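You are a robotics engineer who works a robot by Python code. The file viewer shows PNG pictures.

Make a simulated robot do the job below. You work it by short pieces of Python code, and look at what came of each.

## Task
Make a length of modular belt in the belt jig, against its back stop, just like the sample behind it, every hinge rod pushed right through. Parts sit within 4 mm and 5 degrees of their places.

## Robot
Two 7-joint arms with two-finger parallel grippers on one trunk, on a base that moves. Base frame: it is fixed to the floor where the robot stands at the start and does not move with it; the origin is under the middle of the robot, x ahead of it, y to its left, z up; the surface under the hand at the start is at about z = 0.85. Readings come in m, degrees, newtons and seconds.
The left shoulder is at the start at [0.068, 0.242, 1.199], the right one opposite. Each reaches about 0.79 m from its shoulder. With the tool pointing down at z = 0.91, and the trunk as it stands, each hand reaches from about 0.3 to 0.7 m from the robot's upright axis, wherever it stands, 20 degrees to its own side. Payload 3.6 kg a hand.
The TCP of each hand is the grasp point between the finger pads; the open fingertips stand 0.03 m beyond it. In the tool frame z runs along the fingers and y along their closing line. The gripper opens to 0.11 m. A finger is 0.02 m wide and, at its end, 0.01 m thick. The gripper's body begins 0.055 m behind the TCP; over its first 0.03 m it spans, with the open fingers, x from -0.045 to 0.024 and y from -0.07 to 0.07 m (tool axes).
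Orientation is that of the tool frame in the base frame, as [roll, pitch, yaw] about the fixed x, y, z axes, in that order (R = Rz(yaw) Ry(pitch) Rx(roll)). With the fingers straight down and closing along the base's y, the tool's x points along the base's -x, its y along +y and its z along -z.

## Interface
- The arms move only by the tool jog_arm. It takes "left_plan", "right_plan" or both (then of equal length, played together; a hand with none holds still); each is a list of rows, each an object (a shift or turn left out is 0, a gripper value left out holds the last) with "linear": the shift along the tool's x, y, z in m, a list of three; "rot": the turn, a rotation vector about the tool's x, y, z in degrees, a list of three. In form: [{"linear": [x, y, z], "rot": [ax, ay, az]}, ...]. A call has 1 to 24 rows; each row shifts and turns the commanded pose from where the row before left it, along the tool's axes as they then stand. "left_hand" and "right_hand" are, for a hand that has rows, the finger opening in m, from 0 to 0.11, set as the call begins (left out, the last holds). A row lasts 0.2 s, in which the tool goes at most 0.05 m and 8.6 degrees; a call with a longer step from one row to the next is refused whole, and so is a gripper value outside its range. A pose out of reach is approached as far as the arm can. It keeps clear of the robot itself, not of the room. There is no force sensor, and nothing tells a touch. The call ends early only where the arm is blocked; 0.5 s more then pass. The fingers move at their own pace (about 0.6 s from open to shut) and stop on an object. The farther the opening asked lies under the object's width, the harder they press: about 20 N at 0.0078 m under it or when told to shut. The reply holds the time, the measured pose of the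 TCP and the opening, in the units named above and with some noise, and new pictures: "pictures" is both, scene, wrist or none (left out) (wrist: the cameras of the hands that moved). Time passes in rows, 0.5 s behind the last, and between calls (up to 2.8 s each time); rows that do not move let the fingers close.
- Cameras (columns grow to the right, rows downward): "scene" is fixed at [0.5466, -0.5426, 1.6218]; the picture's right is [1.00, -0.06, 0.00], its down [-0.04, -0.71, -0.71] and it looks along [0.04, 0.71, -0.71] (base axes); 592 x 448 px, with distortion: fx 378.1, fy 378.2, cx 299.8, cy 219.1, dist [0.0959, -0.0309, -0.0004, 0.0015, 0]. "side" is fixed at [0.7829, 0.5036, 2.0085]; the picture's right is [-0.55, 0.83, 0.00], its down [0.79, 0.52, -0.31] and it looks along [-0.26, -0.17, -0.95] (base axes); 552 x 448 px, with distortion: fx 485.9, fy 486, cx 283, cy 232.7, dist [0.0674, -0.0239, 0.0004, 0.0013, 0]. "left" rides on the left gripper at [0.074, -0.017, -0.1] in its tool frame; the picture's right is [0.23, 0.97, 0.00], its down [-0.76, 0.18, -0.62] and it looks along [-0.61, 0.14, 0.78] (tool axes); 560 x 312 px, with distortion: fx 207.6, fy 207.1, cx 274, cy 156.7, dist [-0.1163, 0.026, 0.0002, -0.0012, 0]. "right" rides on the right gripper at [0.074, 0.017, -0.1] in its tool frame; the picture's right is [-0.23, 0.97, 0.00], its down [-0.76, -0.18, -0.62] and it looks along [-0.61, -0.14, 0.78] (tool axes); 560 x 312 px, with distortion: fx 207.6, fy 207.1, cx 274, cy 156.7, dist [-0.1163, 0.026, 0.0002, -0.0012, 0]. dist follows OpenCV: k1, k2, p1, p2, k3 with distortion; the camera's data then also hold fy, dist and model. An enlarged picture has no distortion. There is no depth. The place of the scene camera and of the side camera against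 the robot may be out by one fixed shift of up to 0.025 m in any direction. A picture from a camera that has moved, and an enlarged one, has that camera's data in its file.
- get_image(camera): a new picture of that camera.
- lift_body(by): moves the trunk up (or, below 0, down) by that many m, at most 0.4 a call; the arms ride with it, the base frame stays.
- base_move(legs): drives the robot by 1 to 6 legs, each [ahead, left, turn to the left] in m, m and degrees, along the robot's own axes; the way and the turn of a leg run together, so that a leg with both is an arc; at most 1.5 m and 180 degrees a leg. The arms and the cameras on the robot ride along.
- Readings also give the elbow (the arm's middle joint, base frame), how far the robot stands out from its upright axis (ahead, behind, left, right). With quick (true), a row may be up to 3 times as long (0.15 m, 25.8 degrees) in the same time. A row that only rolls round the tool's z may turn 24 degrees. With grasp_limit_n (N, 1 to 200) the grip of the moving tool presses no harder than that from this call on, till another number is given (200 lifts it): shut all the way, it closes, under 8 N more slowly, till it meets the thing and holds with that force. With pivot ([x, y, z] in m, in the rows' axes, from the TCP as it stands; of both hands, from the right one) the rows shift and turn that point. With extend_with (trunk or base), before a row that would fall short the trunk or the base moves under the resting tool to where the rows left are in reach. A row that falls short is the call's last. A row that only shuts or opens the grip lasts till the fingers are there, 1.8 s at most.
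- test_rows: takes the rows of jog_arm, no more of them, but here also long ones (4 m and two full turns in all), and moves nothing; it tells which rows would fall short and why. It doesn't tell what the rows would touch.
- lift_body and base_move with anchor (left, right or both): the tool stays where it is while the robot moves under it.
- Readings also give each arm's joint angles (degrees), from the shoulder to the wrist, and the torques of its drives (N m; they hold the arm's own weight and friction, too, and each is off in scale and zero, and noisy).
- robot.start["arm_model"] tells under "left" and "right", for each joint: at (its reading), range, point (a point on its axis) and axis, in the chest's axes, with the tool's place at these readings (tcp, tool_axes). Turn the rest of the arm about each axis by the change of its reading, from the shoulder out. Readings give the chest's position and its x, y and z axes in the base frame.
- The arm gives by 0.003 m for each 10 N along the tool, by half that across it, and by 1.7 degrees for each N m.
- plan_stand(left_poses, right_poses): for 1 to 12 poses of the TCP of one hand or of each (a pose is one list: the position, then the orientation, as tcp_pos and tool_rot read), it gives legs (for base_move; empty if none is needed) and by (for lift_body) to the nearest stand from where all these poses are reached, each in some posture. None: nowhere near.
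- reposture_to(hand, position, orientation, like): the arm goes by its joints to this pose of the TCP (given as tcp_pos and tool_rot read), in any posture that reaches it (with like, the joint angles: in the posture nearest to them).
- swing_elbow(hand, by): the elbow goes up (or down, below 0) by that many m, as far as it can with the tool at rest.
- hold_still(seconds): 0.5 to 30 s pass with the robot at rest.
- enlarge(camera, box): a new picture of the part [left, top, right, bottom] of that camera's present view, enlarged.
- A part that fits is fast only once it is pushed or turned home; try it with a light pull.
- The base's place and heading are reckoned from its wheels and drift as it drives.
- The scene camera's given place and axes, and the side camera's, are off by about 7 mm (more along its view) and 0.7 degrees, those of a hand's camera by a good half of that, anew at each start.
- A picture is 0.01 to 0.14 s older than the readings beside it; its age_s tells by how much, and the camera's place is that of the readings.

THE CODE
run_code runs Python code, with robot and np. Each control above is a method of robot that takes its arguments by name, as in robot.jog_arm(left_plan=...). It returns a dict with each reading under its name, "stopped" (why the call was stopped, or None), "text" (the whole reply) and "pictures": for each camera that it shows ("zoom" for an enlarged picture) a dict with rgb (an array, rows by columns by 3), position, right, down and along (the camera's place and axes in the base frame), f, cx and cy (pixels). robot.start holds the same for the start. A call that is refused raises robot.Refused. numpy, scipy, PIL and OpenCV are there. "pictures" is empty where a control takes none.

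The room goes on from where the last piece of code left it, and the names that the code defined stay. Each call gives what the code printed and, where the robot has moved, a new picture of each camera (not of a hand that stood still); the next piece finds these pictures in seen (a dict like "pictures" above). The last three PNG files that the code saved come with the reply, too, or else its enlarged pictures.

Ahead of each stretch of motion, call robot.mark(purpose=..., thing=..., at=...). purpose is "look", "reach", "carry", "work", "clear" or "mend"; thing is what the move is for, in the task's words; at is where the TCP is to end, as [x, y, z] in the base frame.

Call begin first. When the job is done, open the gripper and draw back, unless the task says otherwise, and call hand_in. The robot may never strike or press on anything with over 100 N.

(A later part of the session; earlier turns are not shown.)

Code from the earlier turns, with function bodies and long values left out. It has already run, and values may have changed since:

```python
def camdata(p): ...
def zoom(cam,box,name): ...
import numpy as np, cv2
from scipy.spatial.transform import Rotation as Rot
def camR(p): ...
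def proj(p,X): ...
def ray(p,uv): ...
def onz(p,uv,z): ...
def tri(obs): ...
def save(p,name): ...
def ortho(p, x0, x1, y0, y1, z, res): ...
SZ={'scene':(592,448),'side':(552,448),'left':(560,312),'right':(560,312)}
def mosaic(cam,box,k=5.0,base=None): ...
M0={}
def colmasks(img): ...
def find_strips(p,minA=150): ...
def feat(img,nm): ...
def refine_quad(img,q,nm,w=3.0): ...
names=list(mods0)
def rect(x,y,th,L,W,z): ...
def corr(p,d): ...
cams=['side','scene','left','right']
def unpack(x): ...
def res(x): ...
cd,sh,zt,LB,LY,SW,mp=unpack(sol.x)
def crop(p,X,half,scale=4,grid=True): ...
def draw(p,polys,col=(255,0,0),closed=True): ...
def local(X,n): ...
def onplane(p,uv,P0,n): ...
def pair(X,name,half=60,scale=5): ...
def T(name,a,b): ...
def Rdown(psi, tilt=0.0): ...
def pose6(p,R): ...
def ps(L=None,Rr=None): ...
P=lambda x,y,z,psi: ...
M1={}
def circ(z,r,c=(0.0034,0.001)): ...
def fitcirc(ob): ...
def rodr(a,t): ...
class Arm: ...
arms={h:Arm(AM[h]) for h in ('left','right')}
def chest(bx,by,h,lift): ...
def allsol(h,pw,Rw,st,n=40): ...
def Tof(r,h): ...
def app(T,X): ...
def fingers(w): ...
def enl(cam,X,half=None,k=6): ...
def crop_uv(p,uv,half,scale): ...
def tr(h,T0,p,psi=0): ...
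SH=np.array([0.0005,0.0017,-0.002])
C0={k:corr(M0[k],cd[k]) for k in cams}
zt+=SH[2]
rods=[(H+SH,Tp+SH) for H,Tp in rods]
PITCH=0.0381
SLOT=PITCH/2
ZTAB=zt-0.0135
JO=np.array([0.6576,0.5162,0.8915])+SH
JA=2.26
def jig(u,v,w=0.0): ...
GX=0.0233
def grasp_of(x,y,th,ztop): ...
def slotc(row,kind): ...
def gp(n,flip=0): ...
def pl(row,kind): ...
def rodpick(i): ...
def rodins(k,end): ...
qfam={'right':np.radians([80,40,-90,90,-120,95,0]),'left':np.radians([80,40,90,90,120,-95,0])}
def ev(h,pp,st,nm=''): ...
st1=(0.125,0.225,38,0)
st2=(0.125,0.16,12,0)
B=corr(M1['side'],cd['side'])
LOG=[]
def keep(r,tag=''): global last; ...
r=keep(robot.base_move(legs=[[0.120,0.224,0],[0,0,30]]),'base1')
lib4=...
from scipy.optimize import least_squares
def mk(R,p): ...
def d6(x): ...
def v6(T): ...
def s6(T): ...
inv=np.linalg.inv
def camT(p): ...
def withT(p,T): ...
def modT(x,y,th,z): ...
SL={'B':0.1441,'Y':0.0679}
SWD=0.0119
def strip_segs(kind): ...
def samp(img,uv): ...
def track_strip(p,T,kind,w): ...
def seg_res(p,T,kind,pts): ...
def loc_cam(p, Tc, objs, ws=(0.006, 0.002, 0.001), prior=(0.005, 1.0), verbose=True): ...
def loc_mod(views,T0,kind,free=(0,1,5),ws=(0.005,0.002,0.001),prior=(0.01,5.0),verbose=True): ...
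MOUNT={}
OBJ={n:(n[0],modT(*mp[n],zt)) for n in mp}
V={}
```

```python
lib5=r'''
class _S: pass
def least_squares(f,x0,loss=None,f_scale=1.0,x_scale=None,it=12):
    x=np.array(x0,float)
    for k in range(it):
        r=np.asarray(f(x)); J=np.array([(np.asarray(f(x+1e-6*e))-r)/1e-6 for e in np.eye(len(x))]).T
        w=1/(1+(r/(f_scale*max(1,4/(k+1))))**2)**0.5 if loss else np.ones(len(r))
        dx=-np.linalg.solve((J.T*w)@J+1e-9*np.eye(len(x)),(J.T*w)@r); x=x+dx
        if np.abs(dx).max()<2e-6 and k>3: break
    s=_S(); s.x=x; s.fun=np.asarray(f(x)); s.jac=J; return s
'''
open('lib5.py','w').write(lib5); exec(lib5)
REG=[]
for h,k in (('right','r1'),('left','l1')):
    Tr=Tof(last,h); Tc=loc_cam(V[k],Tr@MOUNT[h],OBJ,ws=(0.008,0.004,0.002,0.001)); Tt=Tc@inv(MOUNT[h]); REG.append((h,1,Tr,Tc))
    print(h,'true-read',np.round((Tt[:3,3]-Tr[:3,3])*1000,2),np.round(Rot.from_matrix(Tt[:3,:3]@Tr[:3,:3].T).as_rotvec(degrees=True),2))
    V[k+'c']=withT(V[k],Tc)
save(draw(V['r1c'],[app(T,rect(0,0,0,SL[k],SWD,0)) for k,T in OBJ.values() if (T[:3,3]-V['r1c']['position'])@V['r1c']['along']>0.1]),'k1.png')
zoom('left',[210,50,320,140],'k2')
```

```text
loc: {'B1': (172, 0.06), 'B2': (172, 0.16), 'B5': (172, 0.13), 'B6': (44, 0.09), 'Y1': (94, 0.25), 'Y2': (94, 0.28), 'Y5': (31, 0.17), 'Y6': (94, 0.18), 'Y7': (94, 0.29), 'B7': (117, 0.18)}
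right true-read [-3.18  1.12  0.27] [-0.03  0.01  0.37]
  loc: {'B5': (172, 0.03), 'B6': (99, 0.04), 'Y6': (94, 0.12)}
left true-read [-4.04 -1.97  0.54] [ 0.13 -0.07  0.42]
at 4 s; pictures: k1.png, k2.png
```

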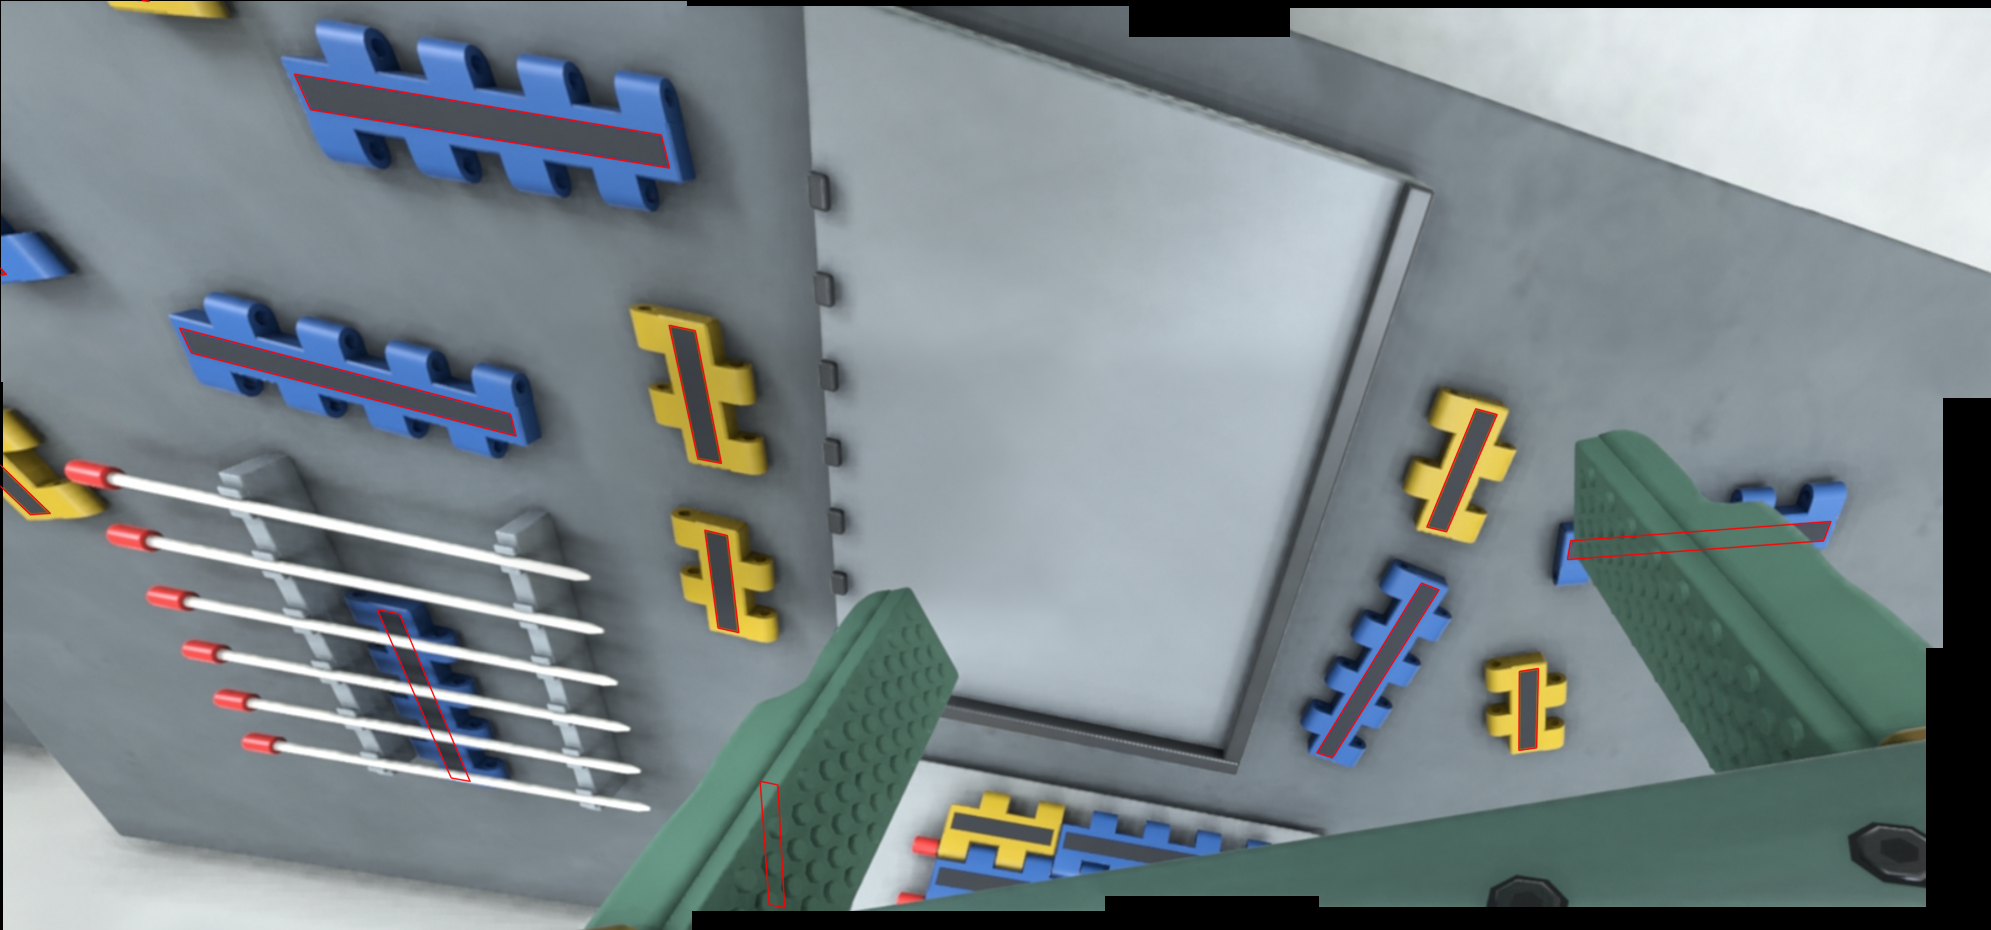

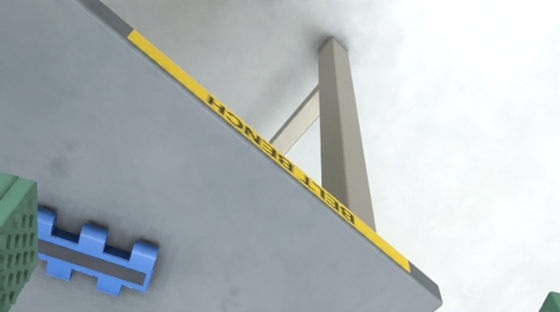

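```python
def jbox(u0,u1,v0,v1,w0,w1):
    c=lambda w:np.array([jig(u0,v0,w),jig(u1,v0,w),jig(u1,v1,w),jig(u0,v1,w)])
    a,b=c(w0),c(w1); return [a,b]+[np.array([a[i],b[i]]) for i in range(4)]
JW=0.2306
def jigmodel():
    P=jbox(-0.012,0,-0.012,JW+0.006,0,0.012)+jbox(0,0.32,-0.012,0,0,0.012)+[np.array([jig(0,0),jig(0.32,0),jig(0.32,JW+0.006),jig(0,JW+0.006)])]
    for i in range(7): u=0.02555+i*PITCH; P+=jbox(u-0.007,u+0.007,JW,JW+0.006,0,0.005)
    return P
def jview(views,pts,half=28,scale=7):
    rows=[]
    for p in views:
        rows.append(np.hstack([draw(crop(p,X,half,scale),jigmodel())['rgb'] for X in pts]))
    return np.vstack(rows)
save(jview([V['r1c'],C0['side'],C0['scene'],C0['left']],[jig(0,0,0.006),jig(0.02555,JW,0.003),jig(0.254,JW,0.003),jig(0.315,0,0.006)]),'k1.png')
```

```text
at 4 s; pictures: k1.png
```

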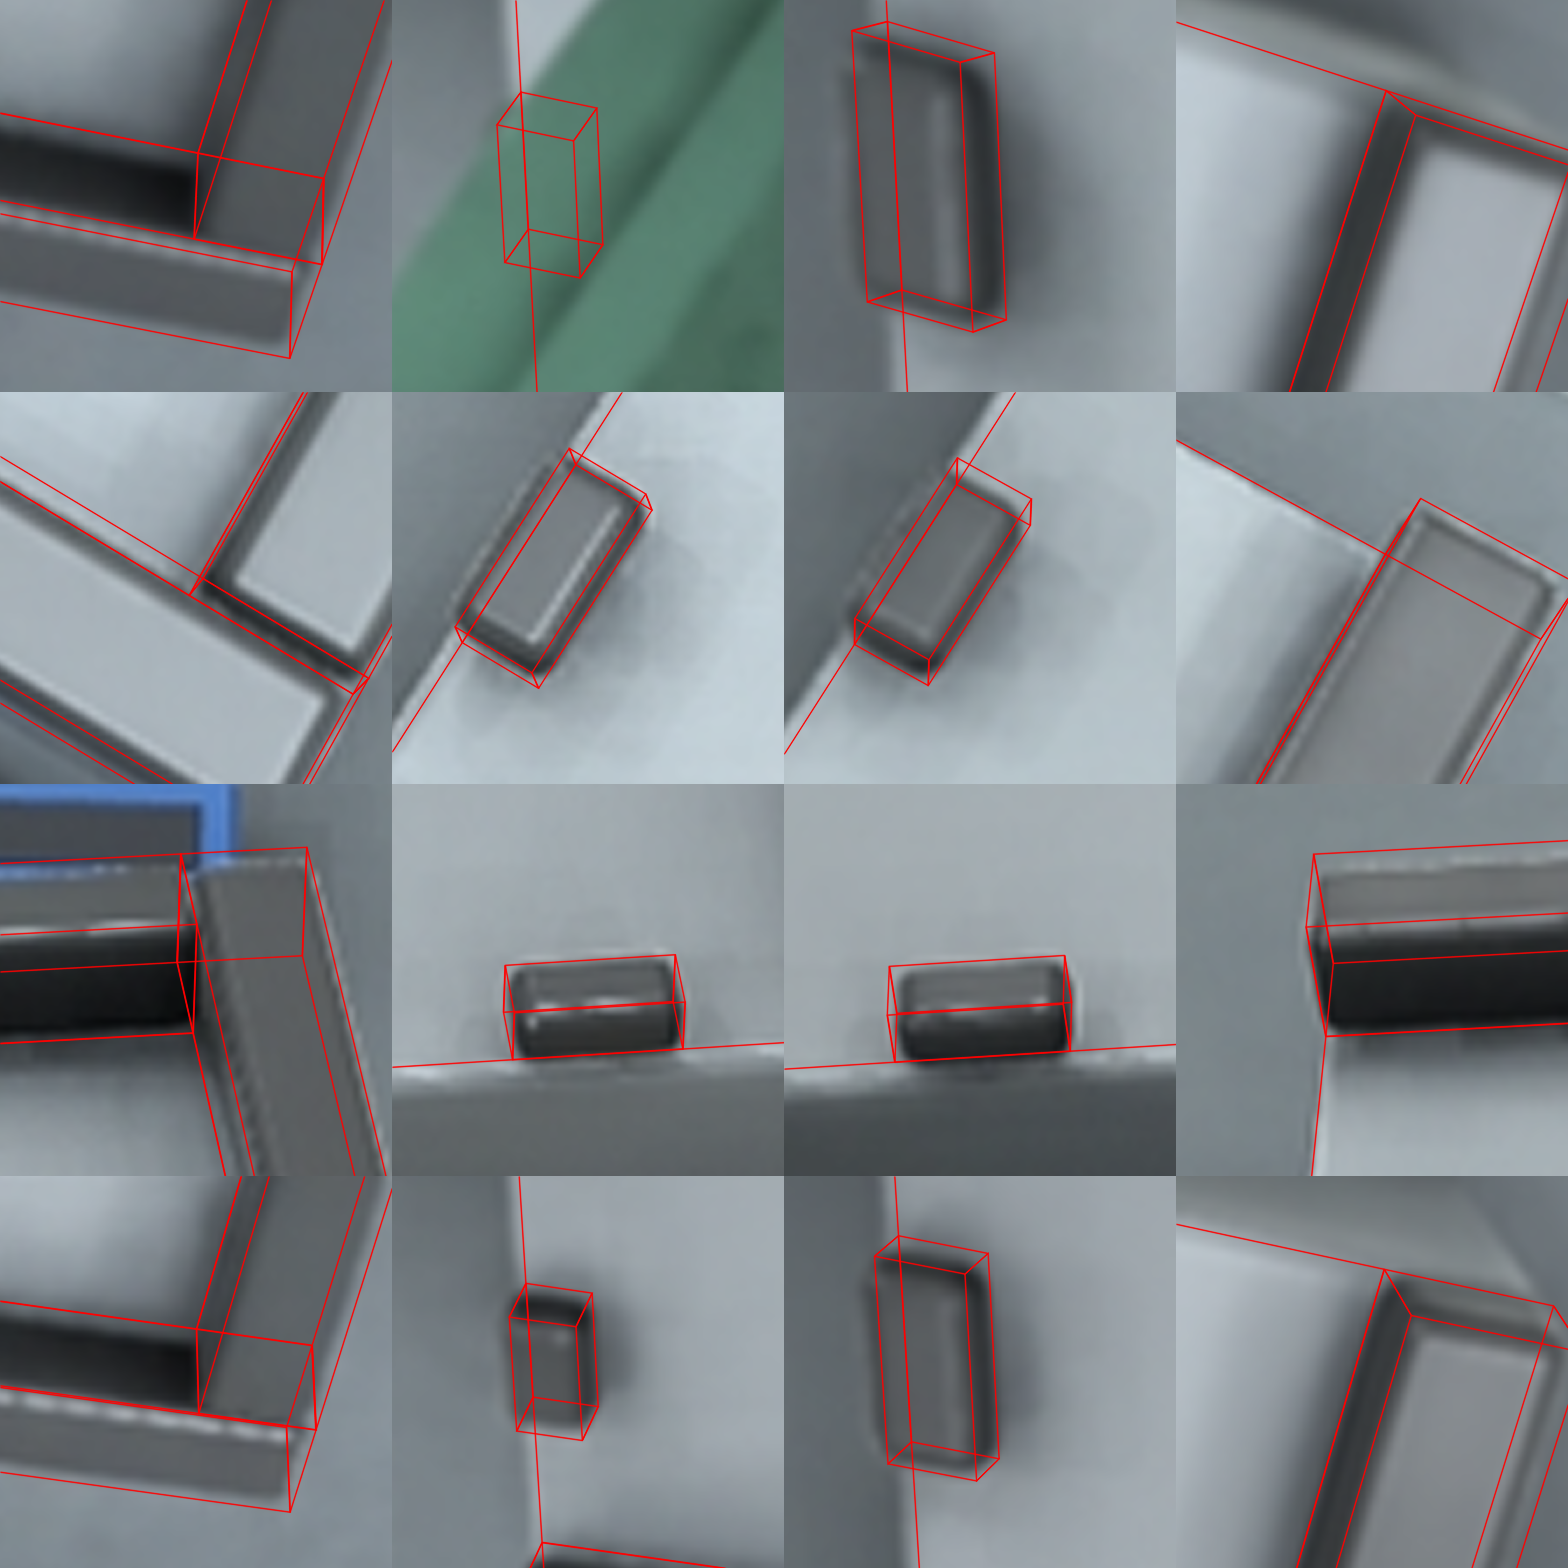

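```python
JO=JO+np.array([0.0004,0.0001,0])
lib6=r'''
def psi_of(T): return np.degrees(np.arctan2(T[1,1],T[0,1]))-90
def up(T,h): T=T.copy(); T[2,3]+=h; return T
def shifted(T,d): T=T.copy(); T[:3,3]+=np.asarray(d); return T
def rot_between(R0,R1,s,turn=None):
    # turn about the vertical by the yaw difference (the given way round), the rest by the shortest way
    dy=(psi_of(mk(R1,[0,0,0]))-psi_of(mk(R0,[0,0,0]))+180)%360-180
    if turn is not None and dy*turn<0 and abs(dy)>20: dy+=360*np.sign(turn)
    Rz=lambda a:Rot.from_euler('z',a,degrees=True).as_matrix()
    rv=Rot.from_matrix((Rz(dy)@R0).T@R1).as_rotvec()
    return [Rz(dy*t)@R0@Rot.from_rotvec(rv*t).as_matrix() for t in s]
def arc(T0,T1,v0=0.02,v1=0.0,h0=0.05,h1=0.05,c0=None,c1=None,turn=None,rs=(0,1),slow0=0.012,slow1=0.012):
    # dense path: straight up v0, a Bezier arc, straight down v1; returns poses and a step limit for each
    p0,p1=T0[:3,3],T1[:3,3]; Z=np.array([0,0,1.]); a=p0+v0*Z; b=p1+v1*Z
    ca=a+(h0*Z if c0 is None else np.asarray(c0)); cb=b+(h1*Z if c1 is None else np.asarray(c1))
    t=np.linspace(0,1,200)[:,None]; B=(1-t)**3*a+3*t*(1-t)**2*ca+3*t*t*(1-t)*cb+t**3*b
    x=np.clip((t[:,0]-rs[0])/(rs[1]-rs[0]),0,1); s=0.5*x+0.5*(3*x*x-2*x**3)
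    Rs=rot_between(T0[:3,:3],T1[:3,:3],s,turn)
    P=[mk(T0[:3,:3],p0+(a-p0)*k) for k in np.linspace(0,1,20,endpoint=False)]*(v0>0)+[mk(R,p) for R,p in zip(Rs,B)]+[mk(T1[:3,:3],b+(p1-b)*k) for k in np.linspace(0,1,21)[1:]]*(v1>0)
    return timed(P,slow0,slow1)
def timed(P,slow0=0.012,slow1=0.012,vmax=0.048,wmax=8.3,acc=0.014):
    p=np.array([T[:3,3] for T in P]); Rs=Rot.from_matrix(np.array([T[:3,:3] for T in P]))
    dl=np.linalg.norm(np.diff(p,axis=0),axis=1); da=np.degrees((Rs[:-1].inv()*Rs[1:]).magnitude())
    ds=np.maximum(dl,da/wmax*vmax); S=np.r_[0,np.cumsum(ds)]; Sm=(S[1:]+S[:-1])/2
    v=np.minimum(vmax,np.minimum(np.sqrt((slow0*0.6)**2+2*acc*Sm),np.sqrt((slow1*0.6)**2+2*acc*(S[-1]-Sm))))
    tt=np.r_[0,np.cumsum(ds/v+1e-9)]; n=max(1,int(np.ceil(tt[-1]))); out=[]
    for x in np.linspace(0,tt[-1],n+1)[1:]:
        i=min(np.searchsorted(tt,x,side='right')-1,len(P)-2); f=(x-tt[i])/(tt[i+1]-tt[i])
        out.append(mk((Rs[i]*Rot.from_rotvec((Rs[i].inv()*Rs[i+1]).as_rotvec()*f)).as_matrix(),p[i]+f*(p[i+1]-p[i])))
    return out
def lerp(T0,T1,fr):
    rv=Rot.from_matrix(T0[:3,:3].T@T1[:3,:3]).as_rotvec()
    return [mk(T0[:3,:3]@Rot.from_rotvec(rv*f).as_matrix(),T0[:3,3]+f*(T1[:3,3]-T0[:3,3])) for f in fr]
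def rows_of(T0,path):
    rows=[]; T=T0
    for U in path:
        D=inv(T)@U; rows.append({'linear':[round(float(x),6) for x in D[:3,3]],'rot':[round(float(x),4) for x in Rot.from_matrix(D[:3,:3]).as_rotvec(degrees=True)]}); T=U
    return rows
def test(**paths):
    t=robot.test_rows(**{h+'_plan':rows_of(CUR[h],p) for h,p in paths.items()})['text']; print('  test',{h:len(p) for h,p in paths.items()},t); return 'every row is in reach' in t
def go(right=None,left=None,tag='',**kw):
    paths={h:p for h,p in (('right',right),('left',left)) if p is not None}
    n=max(len(p) for p in paths.values()); prev={h:Tof(last,h) for h in paths}
    for h in paths: paths[h]=list(paths[h])+[paths[h][-1]]*(n-len(paths[h]))
    r=keep(robot.jog_arm(**{h+'_plan':rows_of(CUR[h],p) for h,p in paths.items()},**kw),tag)
    if r['stopped']: print('STOPPED',r['stopped'],r['text'])
    for h,p in paths.items():
        pred=prev[h]@inv(CUR[h])@p[-1]; CUR[h]=p[-1].copy(); Tr=Tof(r,h)
        print(f"  {tag} {h} t={r['time']} rows {n} w={r[h+'_width']} read-pred",np.round((Tr[:3,3]-pred[:3,3])*1000,1),np.round(Rot.from_matrix(Tr[:3,:3]@pred[:3,:3].T).as_rotvec(degrees=True),2),'q',np.round(r[h+'_joint angles']).astype(int),'chest',r['chest position'])
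    if r['stopped']: raise RuntimeError('stopped')
    return r
def mark(purpose,thing,T): robot.mark(purpose=purpose,thing=thing,at=[round(float(x),4) for x in T[:3,3]])
def held_T(k=0):
    # the module (top of its strip) in the tool frame, pinched at knuckle k
    return mk(np.array([[0,-1.,0],[-1.,0,0],[0,0,-1.]]),[GX,-SLOT/2+k*PITCH,0.03+0.0015-0.0135])
FLIP=mk(np.diag([-1.,-1,1]),[0,0,0])
def slotT(row,kind,du=0.0,dv=0.0):
    odd=row%2==1; v=(0.0762 if odd else 0.1524) if kind=='B' else (0.1905 if odd else 0.0381)
    return mk(Rot.from_euler('z',90+JA,degrees=True).as_matrix(),jig(0.02555+(row-1)*PITCH+du,v+0.0009+dv,0.0135))
def jigc(X):
    a=np.radians(JA); d=np.atleast_2d(X)-JO
    return np.c_[-(d[:,0]*np.cos(a)+d[:,1]*np.sin(a)),-(-d[:,0]*np.sin(a)+d[:,1]*np.cos(a)),d[:,2]]
def height(X,skip=()):
    X=np.atleast_2d(X); H=np.full(len(X),ZTAB); J=jigc(X); m=0.004
    H[(J[:,0]>-0.012-m)&(J[:,0]<0.32+m)&(J[:,1]>-0.012-m)&(J[:,1]<0.2375+m)]=JO[2]+0.0135
    H[(X[:,0]>0.63)&(X[:,0]<0.865)&(X[:,1]>-0.105)&(X[:,1]<0.155)]=0.889
    for n,(k,T) in OBJ.items():
        if n in skip: continue
        L=app(inv(T),X); i=(abs(L[:,0])<(0.076 if k=='B' else 0.038)+m)&(abs(L[:,1])<0.026+m); H[i]=np.maximum(H[i],T[2,3])
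    i=(X[:,1]>0.295)&(X[:,1]<0.65)&(X[:,0]>0.74); H[i]=np.maximum(H[i],np.minimum(1.17,0.86+(X[i,0]-0.74)*1.6))
    return H
def clear(path,held=None,skip=()):
    pts=[[x,y,0.03] for x in (-.01,.01) for y in (-.025,.025)]+[[x,y,-0.055] for x in (-.055,.03) for y in (-.085,.085)]+[[x,y,-0.08] for x in (.06,.095) for y in (-.04,.04)]
    pts=np.array(pts)
    if held is not None: pts=np.vstack([pts,held])
    print('  clearance mm',[int(1000*(lambda X:(X[:,2]-height(X,skip)).min())(app(T,pts))) for T in path])
def modpts(G,kind):
    L=0.076 if kind=='B' else 0.038
    return app(G,[[x,y,-0.0135] for x in np.linspace(-L,L,9) for y in (-.0256,0,.0256)])
'''
open('lib6.py','w').write(lib6); exec(lib6)
CUR={h:Tc@inv(MOUNT[h]) for h,_,Tr,Tc in REG}
Tg=OBJ['B4'][1]@inv(held_T(1)); print(Tg[:3,3],psi_of(Tg),Tg[:3,2])
path=arc(CUR['right'],up(Tg,0.04),v0=0,c0=[0.08,-0.10,-0.01],c1=[-0.06,-0.03,0.13],turn=-1,rs=(0,0.92))
test(right=path); clear(path); print(np.round([T[:3,3] for T in path],3))
test(right=path[:-1]+[Tg])
```

```text
[0.8520333  0.19849988 0.88099982] -90.45187273206503 [ 0.  0. -1.]
  test {'right': 18} every row is in reach
  clearance mm [266, 262, 255, 244, 233, 221, 208, 193, 178, 162, 185, 166, 159, 135, 63, 63, 40, 28]
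[[0.394 0.441 1.2  ]
 [0.411 0.423 1.196]
 [0.437 0.401 1.188]
 [0.466 0.378 1.178]
 [0.496 0.356 1.167]
 [0.526 0.336 1.154]
 [0.555 0.317 1.141]
 [0.585 0.299 1.127]
 [0.615 0.282 1.112]
 [0.645 0.266 1.096]
 [0.675 0.25  1.079]
 [0.706 0.236 1.06 ]
 [0.737 0.222 1.039]
 [0.769 0.21  1.015]
 [0.801 0.2   0.987]
 [0.83  0.195 0.956]
 [0.845 0.196 0.933]
 [0.852 0.198 0.921]]
  test {'right': 18} every row is in reach
at 4 s; pictures: scene, side
```

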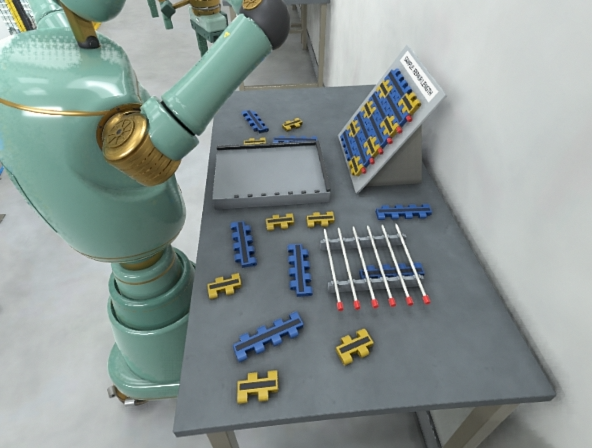

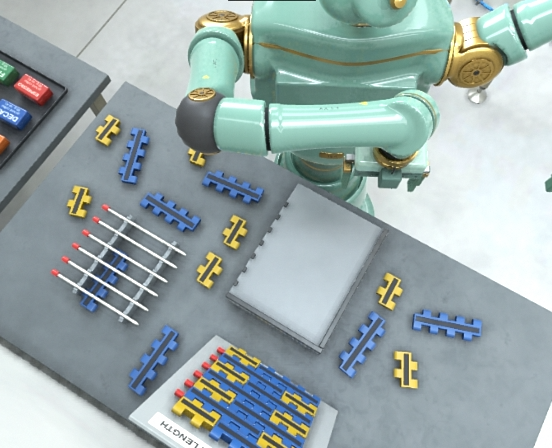

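```python
def snap(h,box=(0,0,560,205),k=3.0):
    return mosaic(h,list(box),k,base=robot.start['pictures'][h])
def padview(v,h,Tt,w):
    return draw(v,[app(Tt,f) for f in fingers(w)],(255,255,255))
def look(h,objs=None,k=3.0,ws=(0.005,0.002,0.001),prior=(0.002,0.25),upd=True,v=None):
    if v is None: v=snap(h,k=k)
    Tc=loc_cam(v,CUR[h]@MOUNT[h],OBJ if objs is None else objs,ws=ws,prior=prior); Tt=Tc@inv(MOUNT[h]); Tr=Tof(last,h)
    print('  seen-pred (tool)',s6(inv(CUR[h])@Tt),' true-read',np.round((Tt[:3,3]-Tr[:3,3])*1000,2),np.round(Rot.from_matrix(Tt[:3,:3]@Tr[:3,:3].T).as_rotvec(degrees=True),2))
    REG.append((h,STAND,Tr,Tc,CUR[h].copy()))
    if upd: CUR[h]=Tt
    return withT(v,Tc)
STAND=1
path=arc(CUR['right'],up(Tg,0.028),v0=0,c0=[0.08,-0.10,-0.01],c1=[-0.06,-0.03,0.13],turn=-1,rs=(0,0.92))
mark('reach','blue belt module',Tg)
go(right=path,right_hand=0.028,tag='to B4')
v=look('right'); V['hB4']=v
save(padview(draw(v,[app(OBJ['B4'][1],rect(0,0,0,SL['B'],SWD,0))]),'right',CUR['right'],0.028),'k1.png')
print(s6(inv(CUR['right'])@Tg))
```

```text
to B4 right t=8.3 rows 18 w=0.0281 read-pred [-0.6  1.   0.4] [ 0.17  0.01 -0.18] q [  91   37 -100   45 -111   91  -78] chest [0.1646, 0.2513, 1.2022]
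  loc: {'B4': (172, 0.13), 'Y1': (25, 0.07), 'Y2': (94, 0.12)}
  seen-pred (tool) [-2.55 -1.10 0.35]mm [0.03 0.06 0.08]deg  true-read [-2.09  0.46 -0.45] [-0.14  0.03  0.47]
[2.53 1.11 27.65]mm [-0.03 -0.06 -0.08]deg
at 8 s; pictures: scene, right, side, k1.png
```

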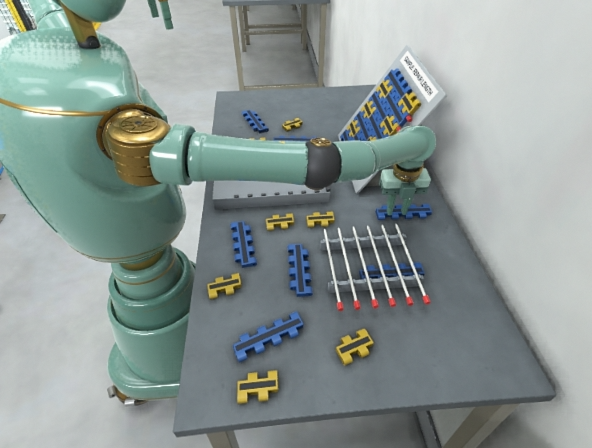

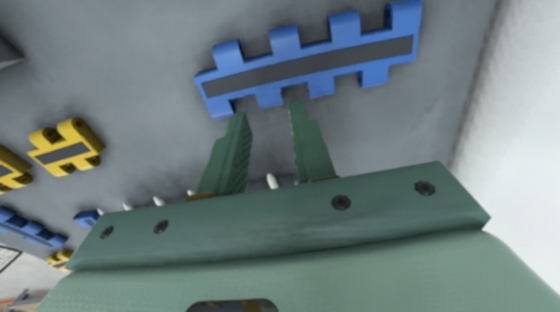

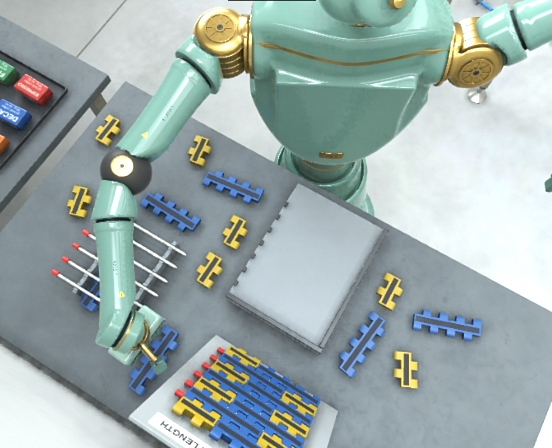

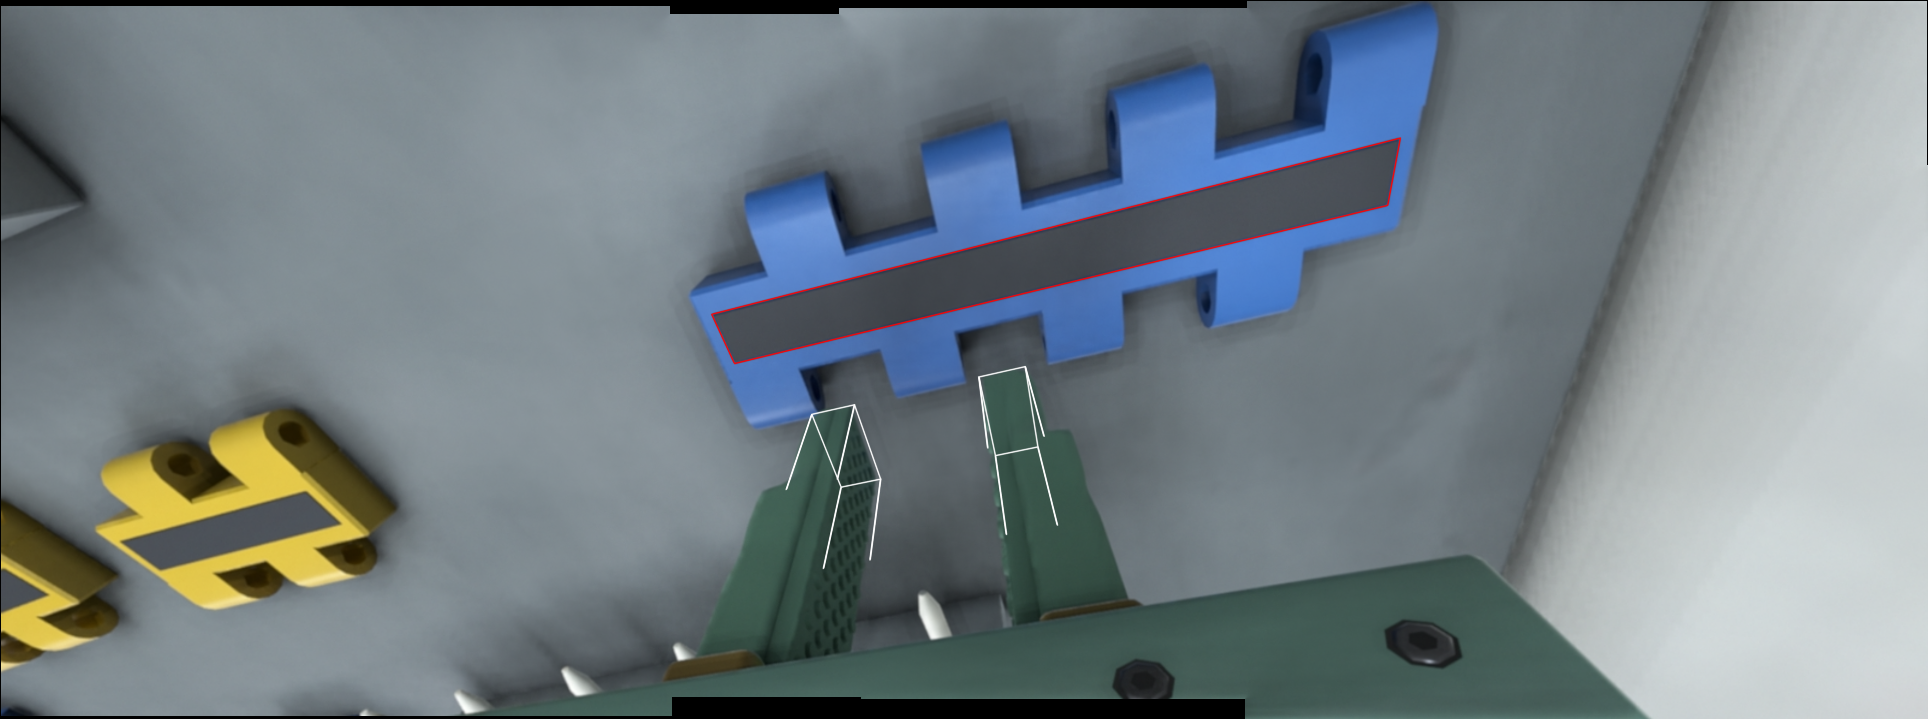

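```python
def fixedview(X,half=60,scale=5,polys=None,camsl=('scene','side')):
    ims=[];vs=[]
    for cam in camsl:
        z=enl(cam,X); vs.append(z); c=crop(z,X,half,scale); ims.append((draw(c,polys) if polys else c)['rgb'])
    return np.hstack(ims),vs
Tt=CUR['right']
im,vs=fixedview(app(Tt,[0,0,0.03])[0],75,5,[app(Tt,f) for f in fingers(0.028)]+[app(OBJ['B4'][1],rect(0,0,0,SL['B'],SWD,0))]); save(im,'k1.png')
print(last['robot x, y, heading'],last['chest axes'])
```

```text
[0.1222, 0.2223, 30.5] [[0.8577, 0.4962, -0.1348], [-0.5008, 0.8656, 0.0], [0.1166, 0.0675, 0.9909]]
at 8 s; pictures: k1.png
```

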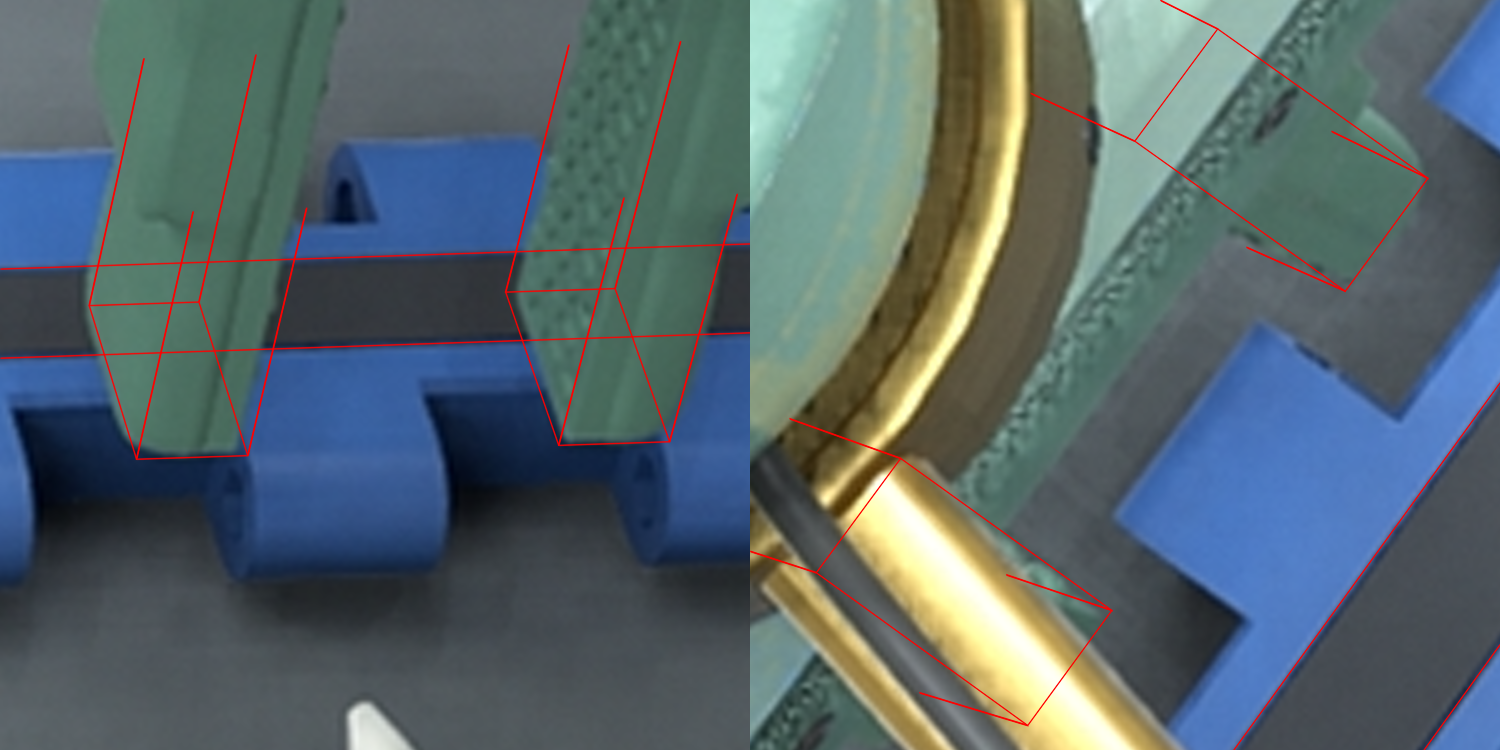

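```python
def descend(T0,T1,steps=(0.30,0.62,0.87,1.0),lat=(0.8,1,1,1)):
    out=[]
    for f,g in zip(steps,lat):
        T=lerp(T0,T1,[g])[0]; T[2,3]=T0[2,3]+f*(T1[2,3]-T0[2,3]); out.append(T)
    return out
go(right=descend(CUR['right'],Tg),tag='down B4')
go(right=[CUR['right']],right_hand=0.0,tag='close')
v=look('right',objs={n:OBJ[n] for n in OBJ if n!='B4'},upd=False); V['gB4']=v
vt=withT(v,MOUNT['right'])
G=loc_mod([vt],held_T(1),'B',free=range(6),prior=(0.005,1.0))
save(padview(draw(vt,[app(G,rect(0,0,0,SL['B'],SWD,0))]),'right',np.eye(4),0.018),'k1.png')
```

```text
down B4 right t=9.4 rows 4 w=0.0281 read-pred [ 0.6 -0.1  0.3] [ 0.06  0.03 -0.08] q [  88   34  -99   40 -110   88  -79] chest [0.1647, 0.2514, 1.2022]
  close right t=10.6 rows 1 w=0.0172 read-pred [-0.3 -0.3 -0.2] [ 0.   0.  -0.1] q [  88   34  -99   40 -110   88  -79] chest [0.1645, 0.2514, 1.2022]
  loc: {'Y2': (94, 0.06)}
  seen-pred (tool) [0.03 0.92 -1.28]mm [-0.06 -0.05 0.07]deg  true-read [-1.55  0.83  0.68] [-0.25 -0.05  0.57]
  mod: [[72, 72, 14, 14]] [0.05] shift [0.05 -0.09 -0.43]mm [0.75 -0.06 0.12]deg
at 11 s; pictures: scene, right, side, k1.png
```

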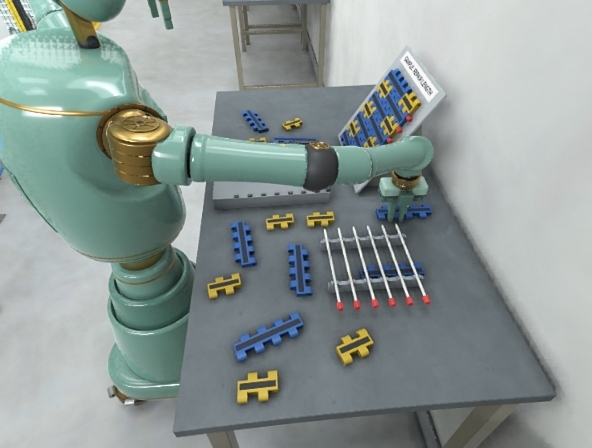

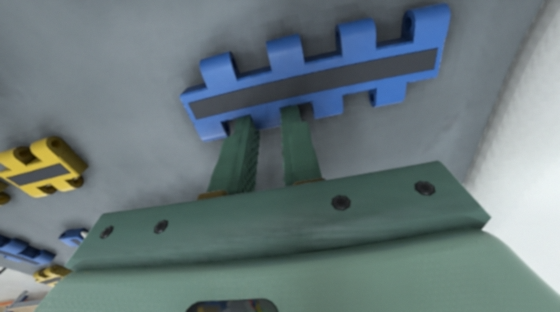

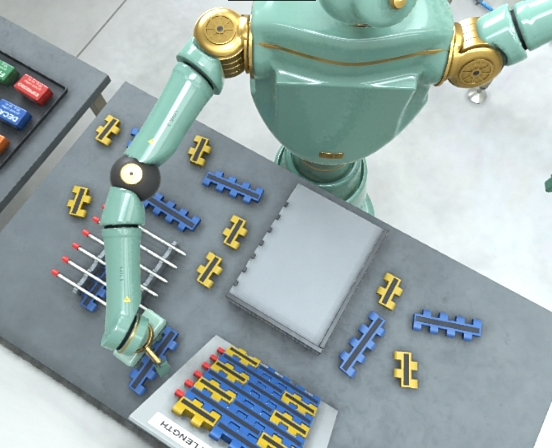

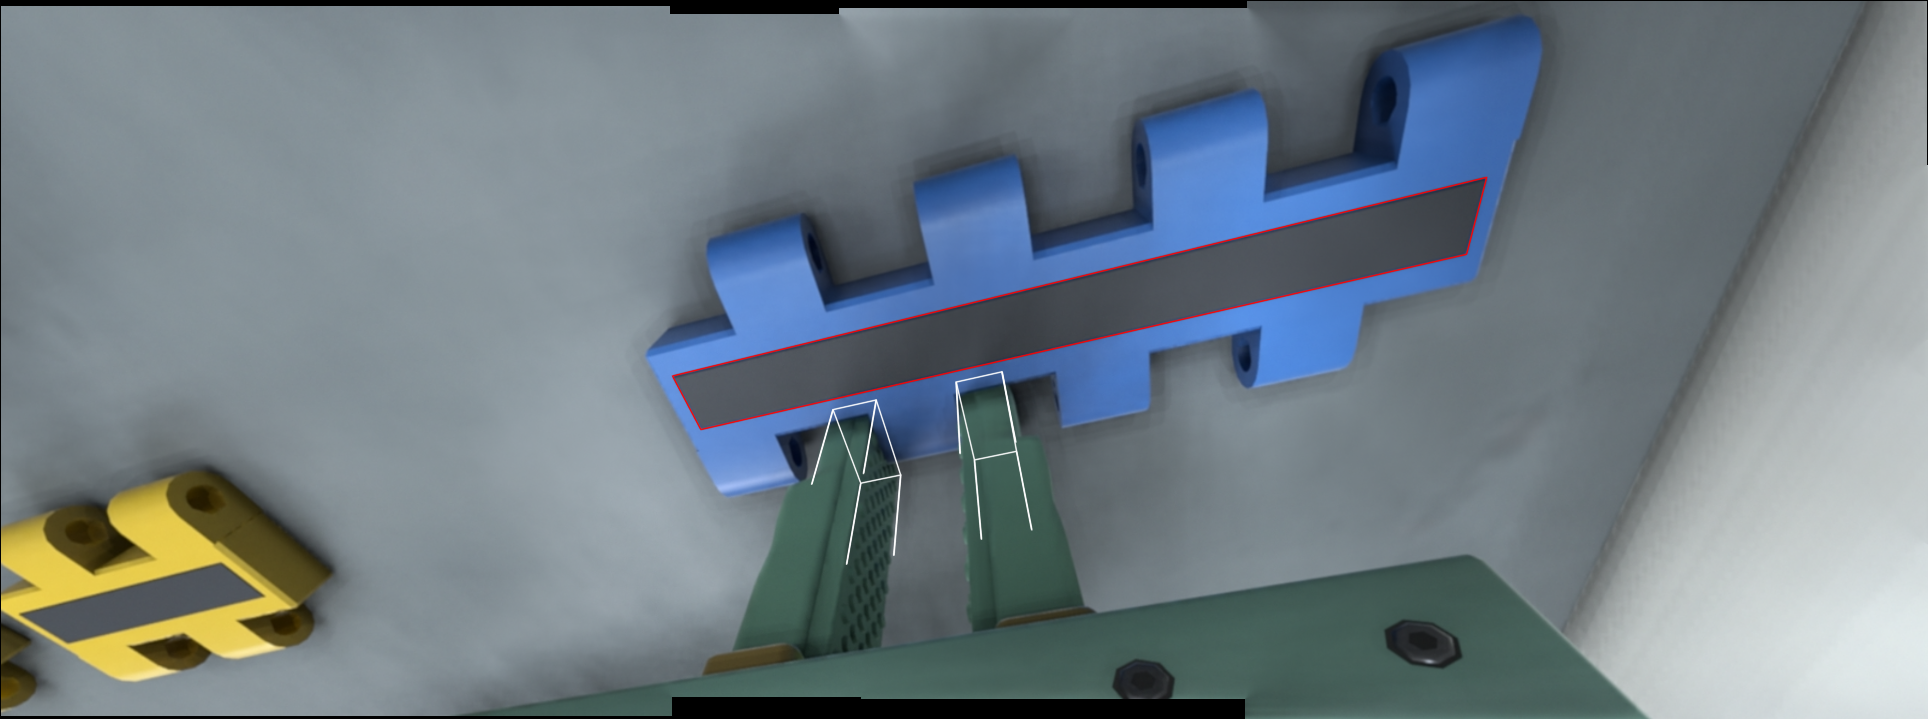

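```python
G0=G.copy()
Tp=slotT(1,'B',du=0.0008)@inv(held_T(1))
path=arc(CUR['right'],up(Tp,0.022),v0=0.012,c0=[-0.10,-0.03,0.11],c1=[0.0,-0.10,0.07],turn=-1,rs=(0.1,0.95))
ok=test(right=path); clear(path,modpts(held_T(1),'B'),skip=('B4',)); print(np.round([T[:3,3] for T in path],3).tolist())
```

```text
test {'right': 15} every row is in reach
  clearance mm [13, 32, 57, 35, 69, 96, 49, 52, 52, 51, 47, 39, 28, 15, 8]
[[0.851, 0.198, 0.894], [0.832, 0.195, 0.913], [0.801, 0.201, 0.939], [0.77, 0.215, 0.958], [0.745, 0.233, 0.97], [0.723, 0.252, 0.978], [0.703, 0.273, 0.984], [0.685, 0.295, 0.987], [0.668, 0.319, 0.987], [0.653, 0.344, 0.986], [0.638, 0.371, 0.982], [0.625, 0.401, 0.974], [0.615, 0.432, 0.963], [0.611, 0.456, 0.95], [0.611, 0.468, 0.943]]
at 11 s; pictures: scene, side
```

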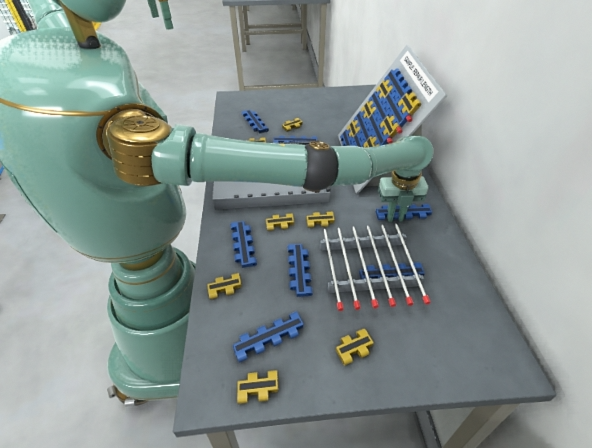

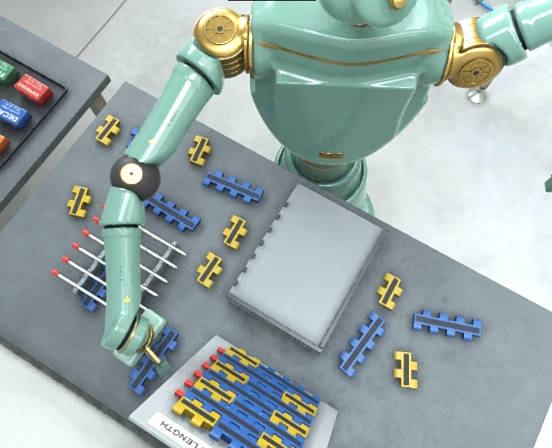

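```python
path=arc(CUR['right'],up(Tp,0.024),v0=0.012,c0=[-0.10,-0.03,0.11],c1=[0.0,-0.08,0.07],turn=-1,rs=(0.1,0.95))
mark('carry','blue belt module to row 1 of the jig',Tp)
del OBJ['B4']
go(right=path,tag='carry B4')
v=look('right'); V['pB4']=v
vt=withT(v,MOUNT['right'])
G=loc_mod([vt],G0,'B',free=range(6),prior=(0.005,3.0))
save(draw(draw(v,jigmodel()),[app(CUR['right']@G,rect(0,0,0,SL['B'],SWD,0))]),'k1.png')
print('module vs slot',s6(inv(slotT(1,'B'))@CUR['right']@G))
```

```text
carry B4 right t=14.1 rows 15 w=0.0172 read-pred [-2.7 -1.4 -1.1] [-0.21  0.3   0.09] q [  90   11  -89   70 -130  105   55] chest [0.1646, 0.2514, 1.2022]
  loc: {'B1': (28, 0.07), 'B5': (172, 0.04), 'Y1': (84, 0.05), 'Y7': (94, 0.16)}
  seen-pred (tool) [0.82 -0.64 0.43]mm [0.05 -0.22 0.06]deg  true-read [-2.01  0.43 -0.83] [ 0.05 -0.08  0.5 ]
  mod: [[72, 72, 14, 14]] [0.04] shift [0.02 -0.09 -0.04]mm [0.06 0.03 0.02]deg
module vs slot [0.70 -0.10 22.99]mm [1.02 -0.08 0.08]deg
at 14 s; pictures: scene, right, side, k1.png
```

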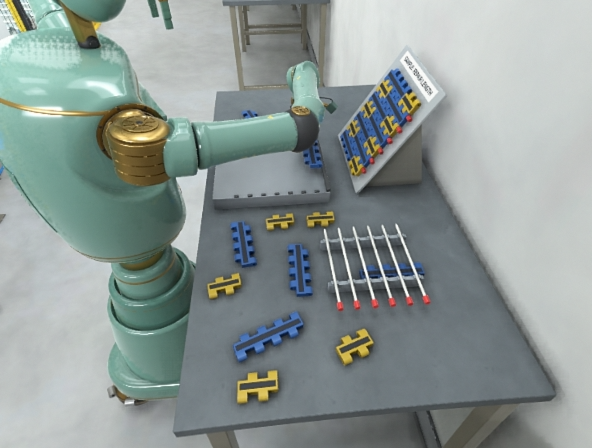

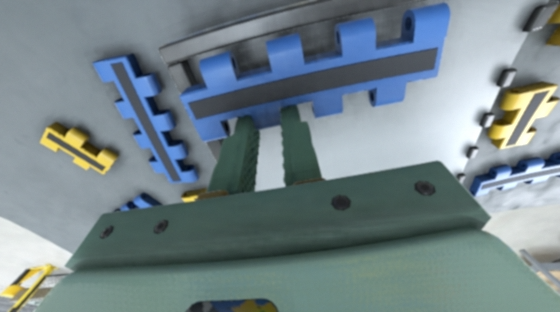

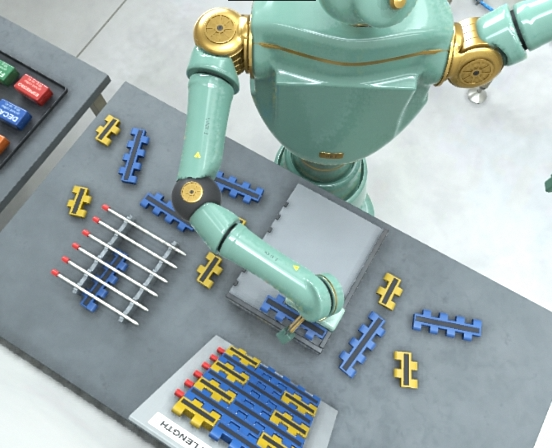

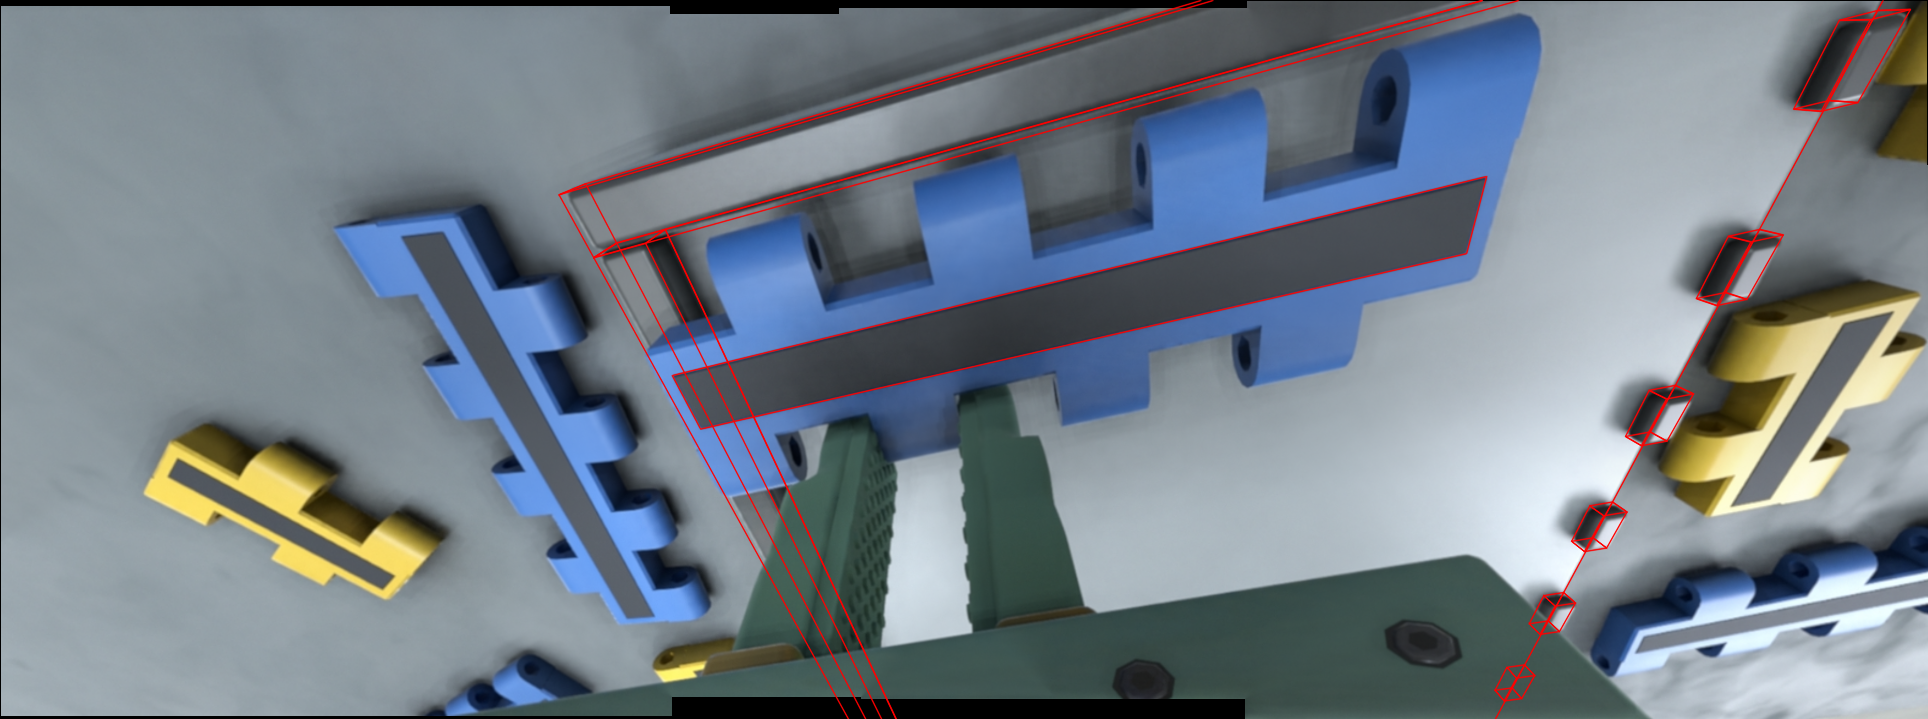

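```python
def hzoom(h,X,k=6,Tt=None):
    Tc=(CUR[h] if Tt is None else Tt)@MOUNT[h]; base=withT(robot.start['pictures'][h],Tc); uv=proj(base,X)[0]; W,H=SZ[h]; tw,th=W/k,H/k
    l=int(np.clip(uv[0]-tw/2,0,W-tw)); t=int(np.clip(uv[1]-th/2,0,H-th))
    return withT(robot.enlarge(camera=h,box=[l,t,int(l+tw),int(t+th)])['pictures']['zoom'],Tc)
ims=[]
for X,hf in ((jig(0.003,0,0.006),85),(jig(0.0636,JW,0.003),85)):
    z=hzoom('right',X); c=crop(z,X,hf,4); ims.append(np.vstack([c['rgb'],draw(c,jigmodel())['rgb']]))
save(np.hstack(ims),'k1.png')
```

```text
at 14 s; pictures: k1.png
```

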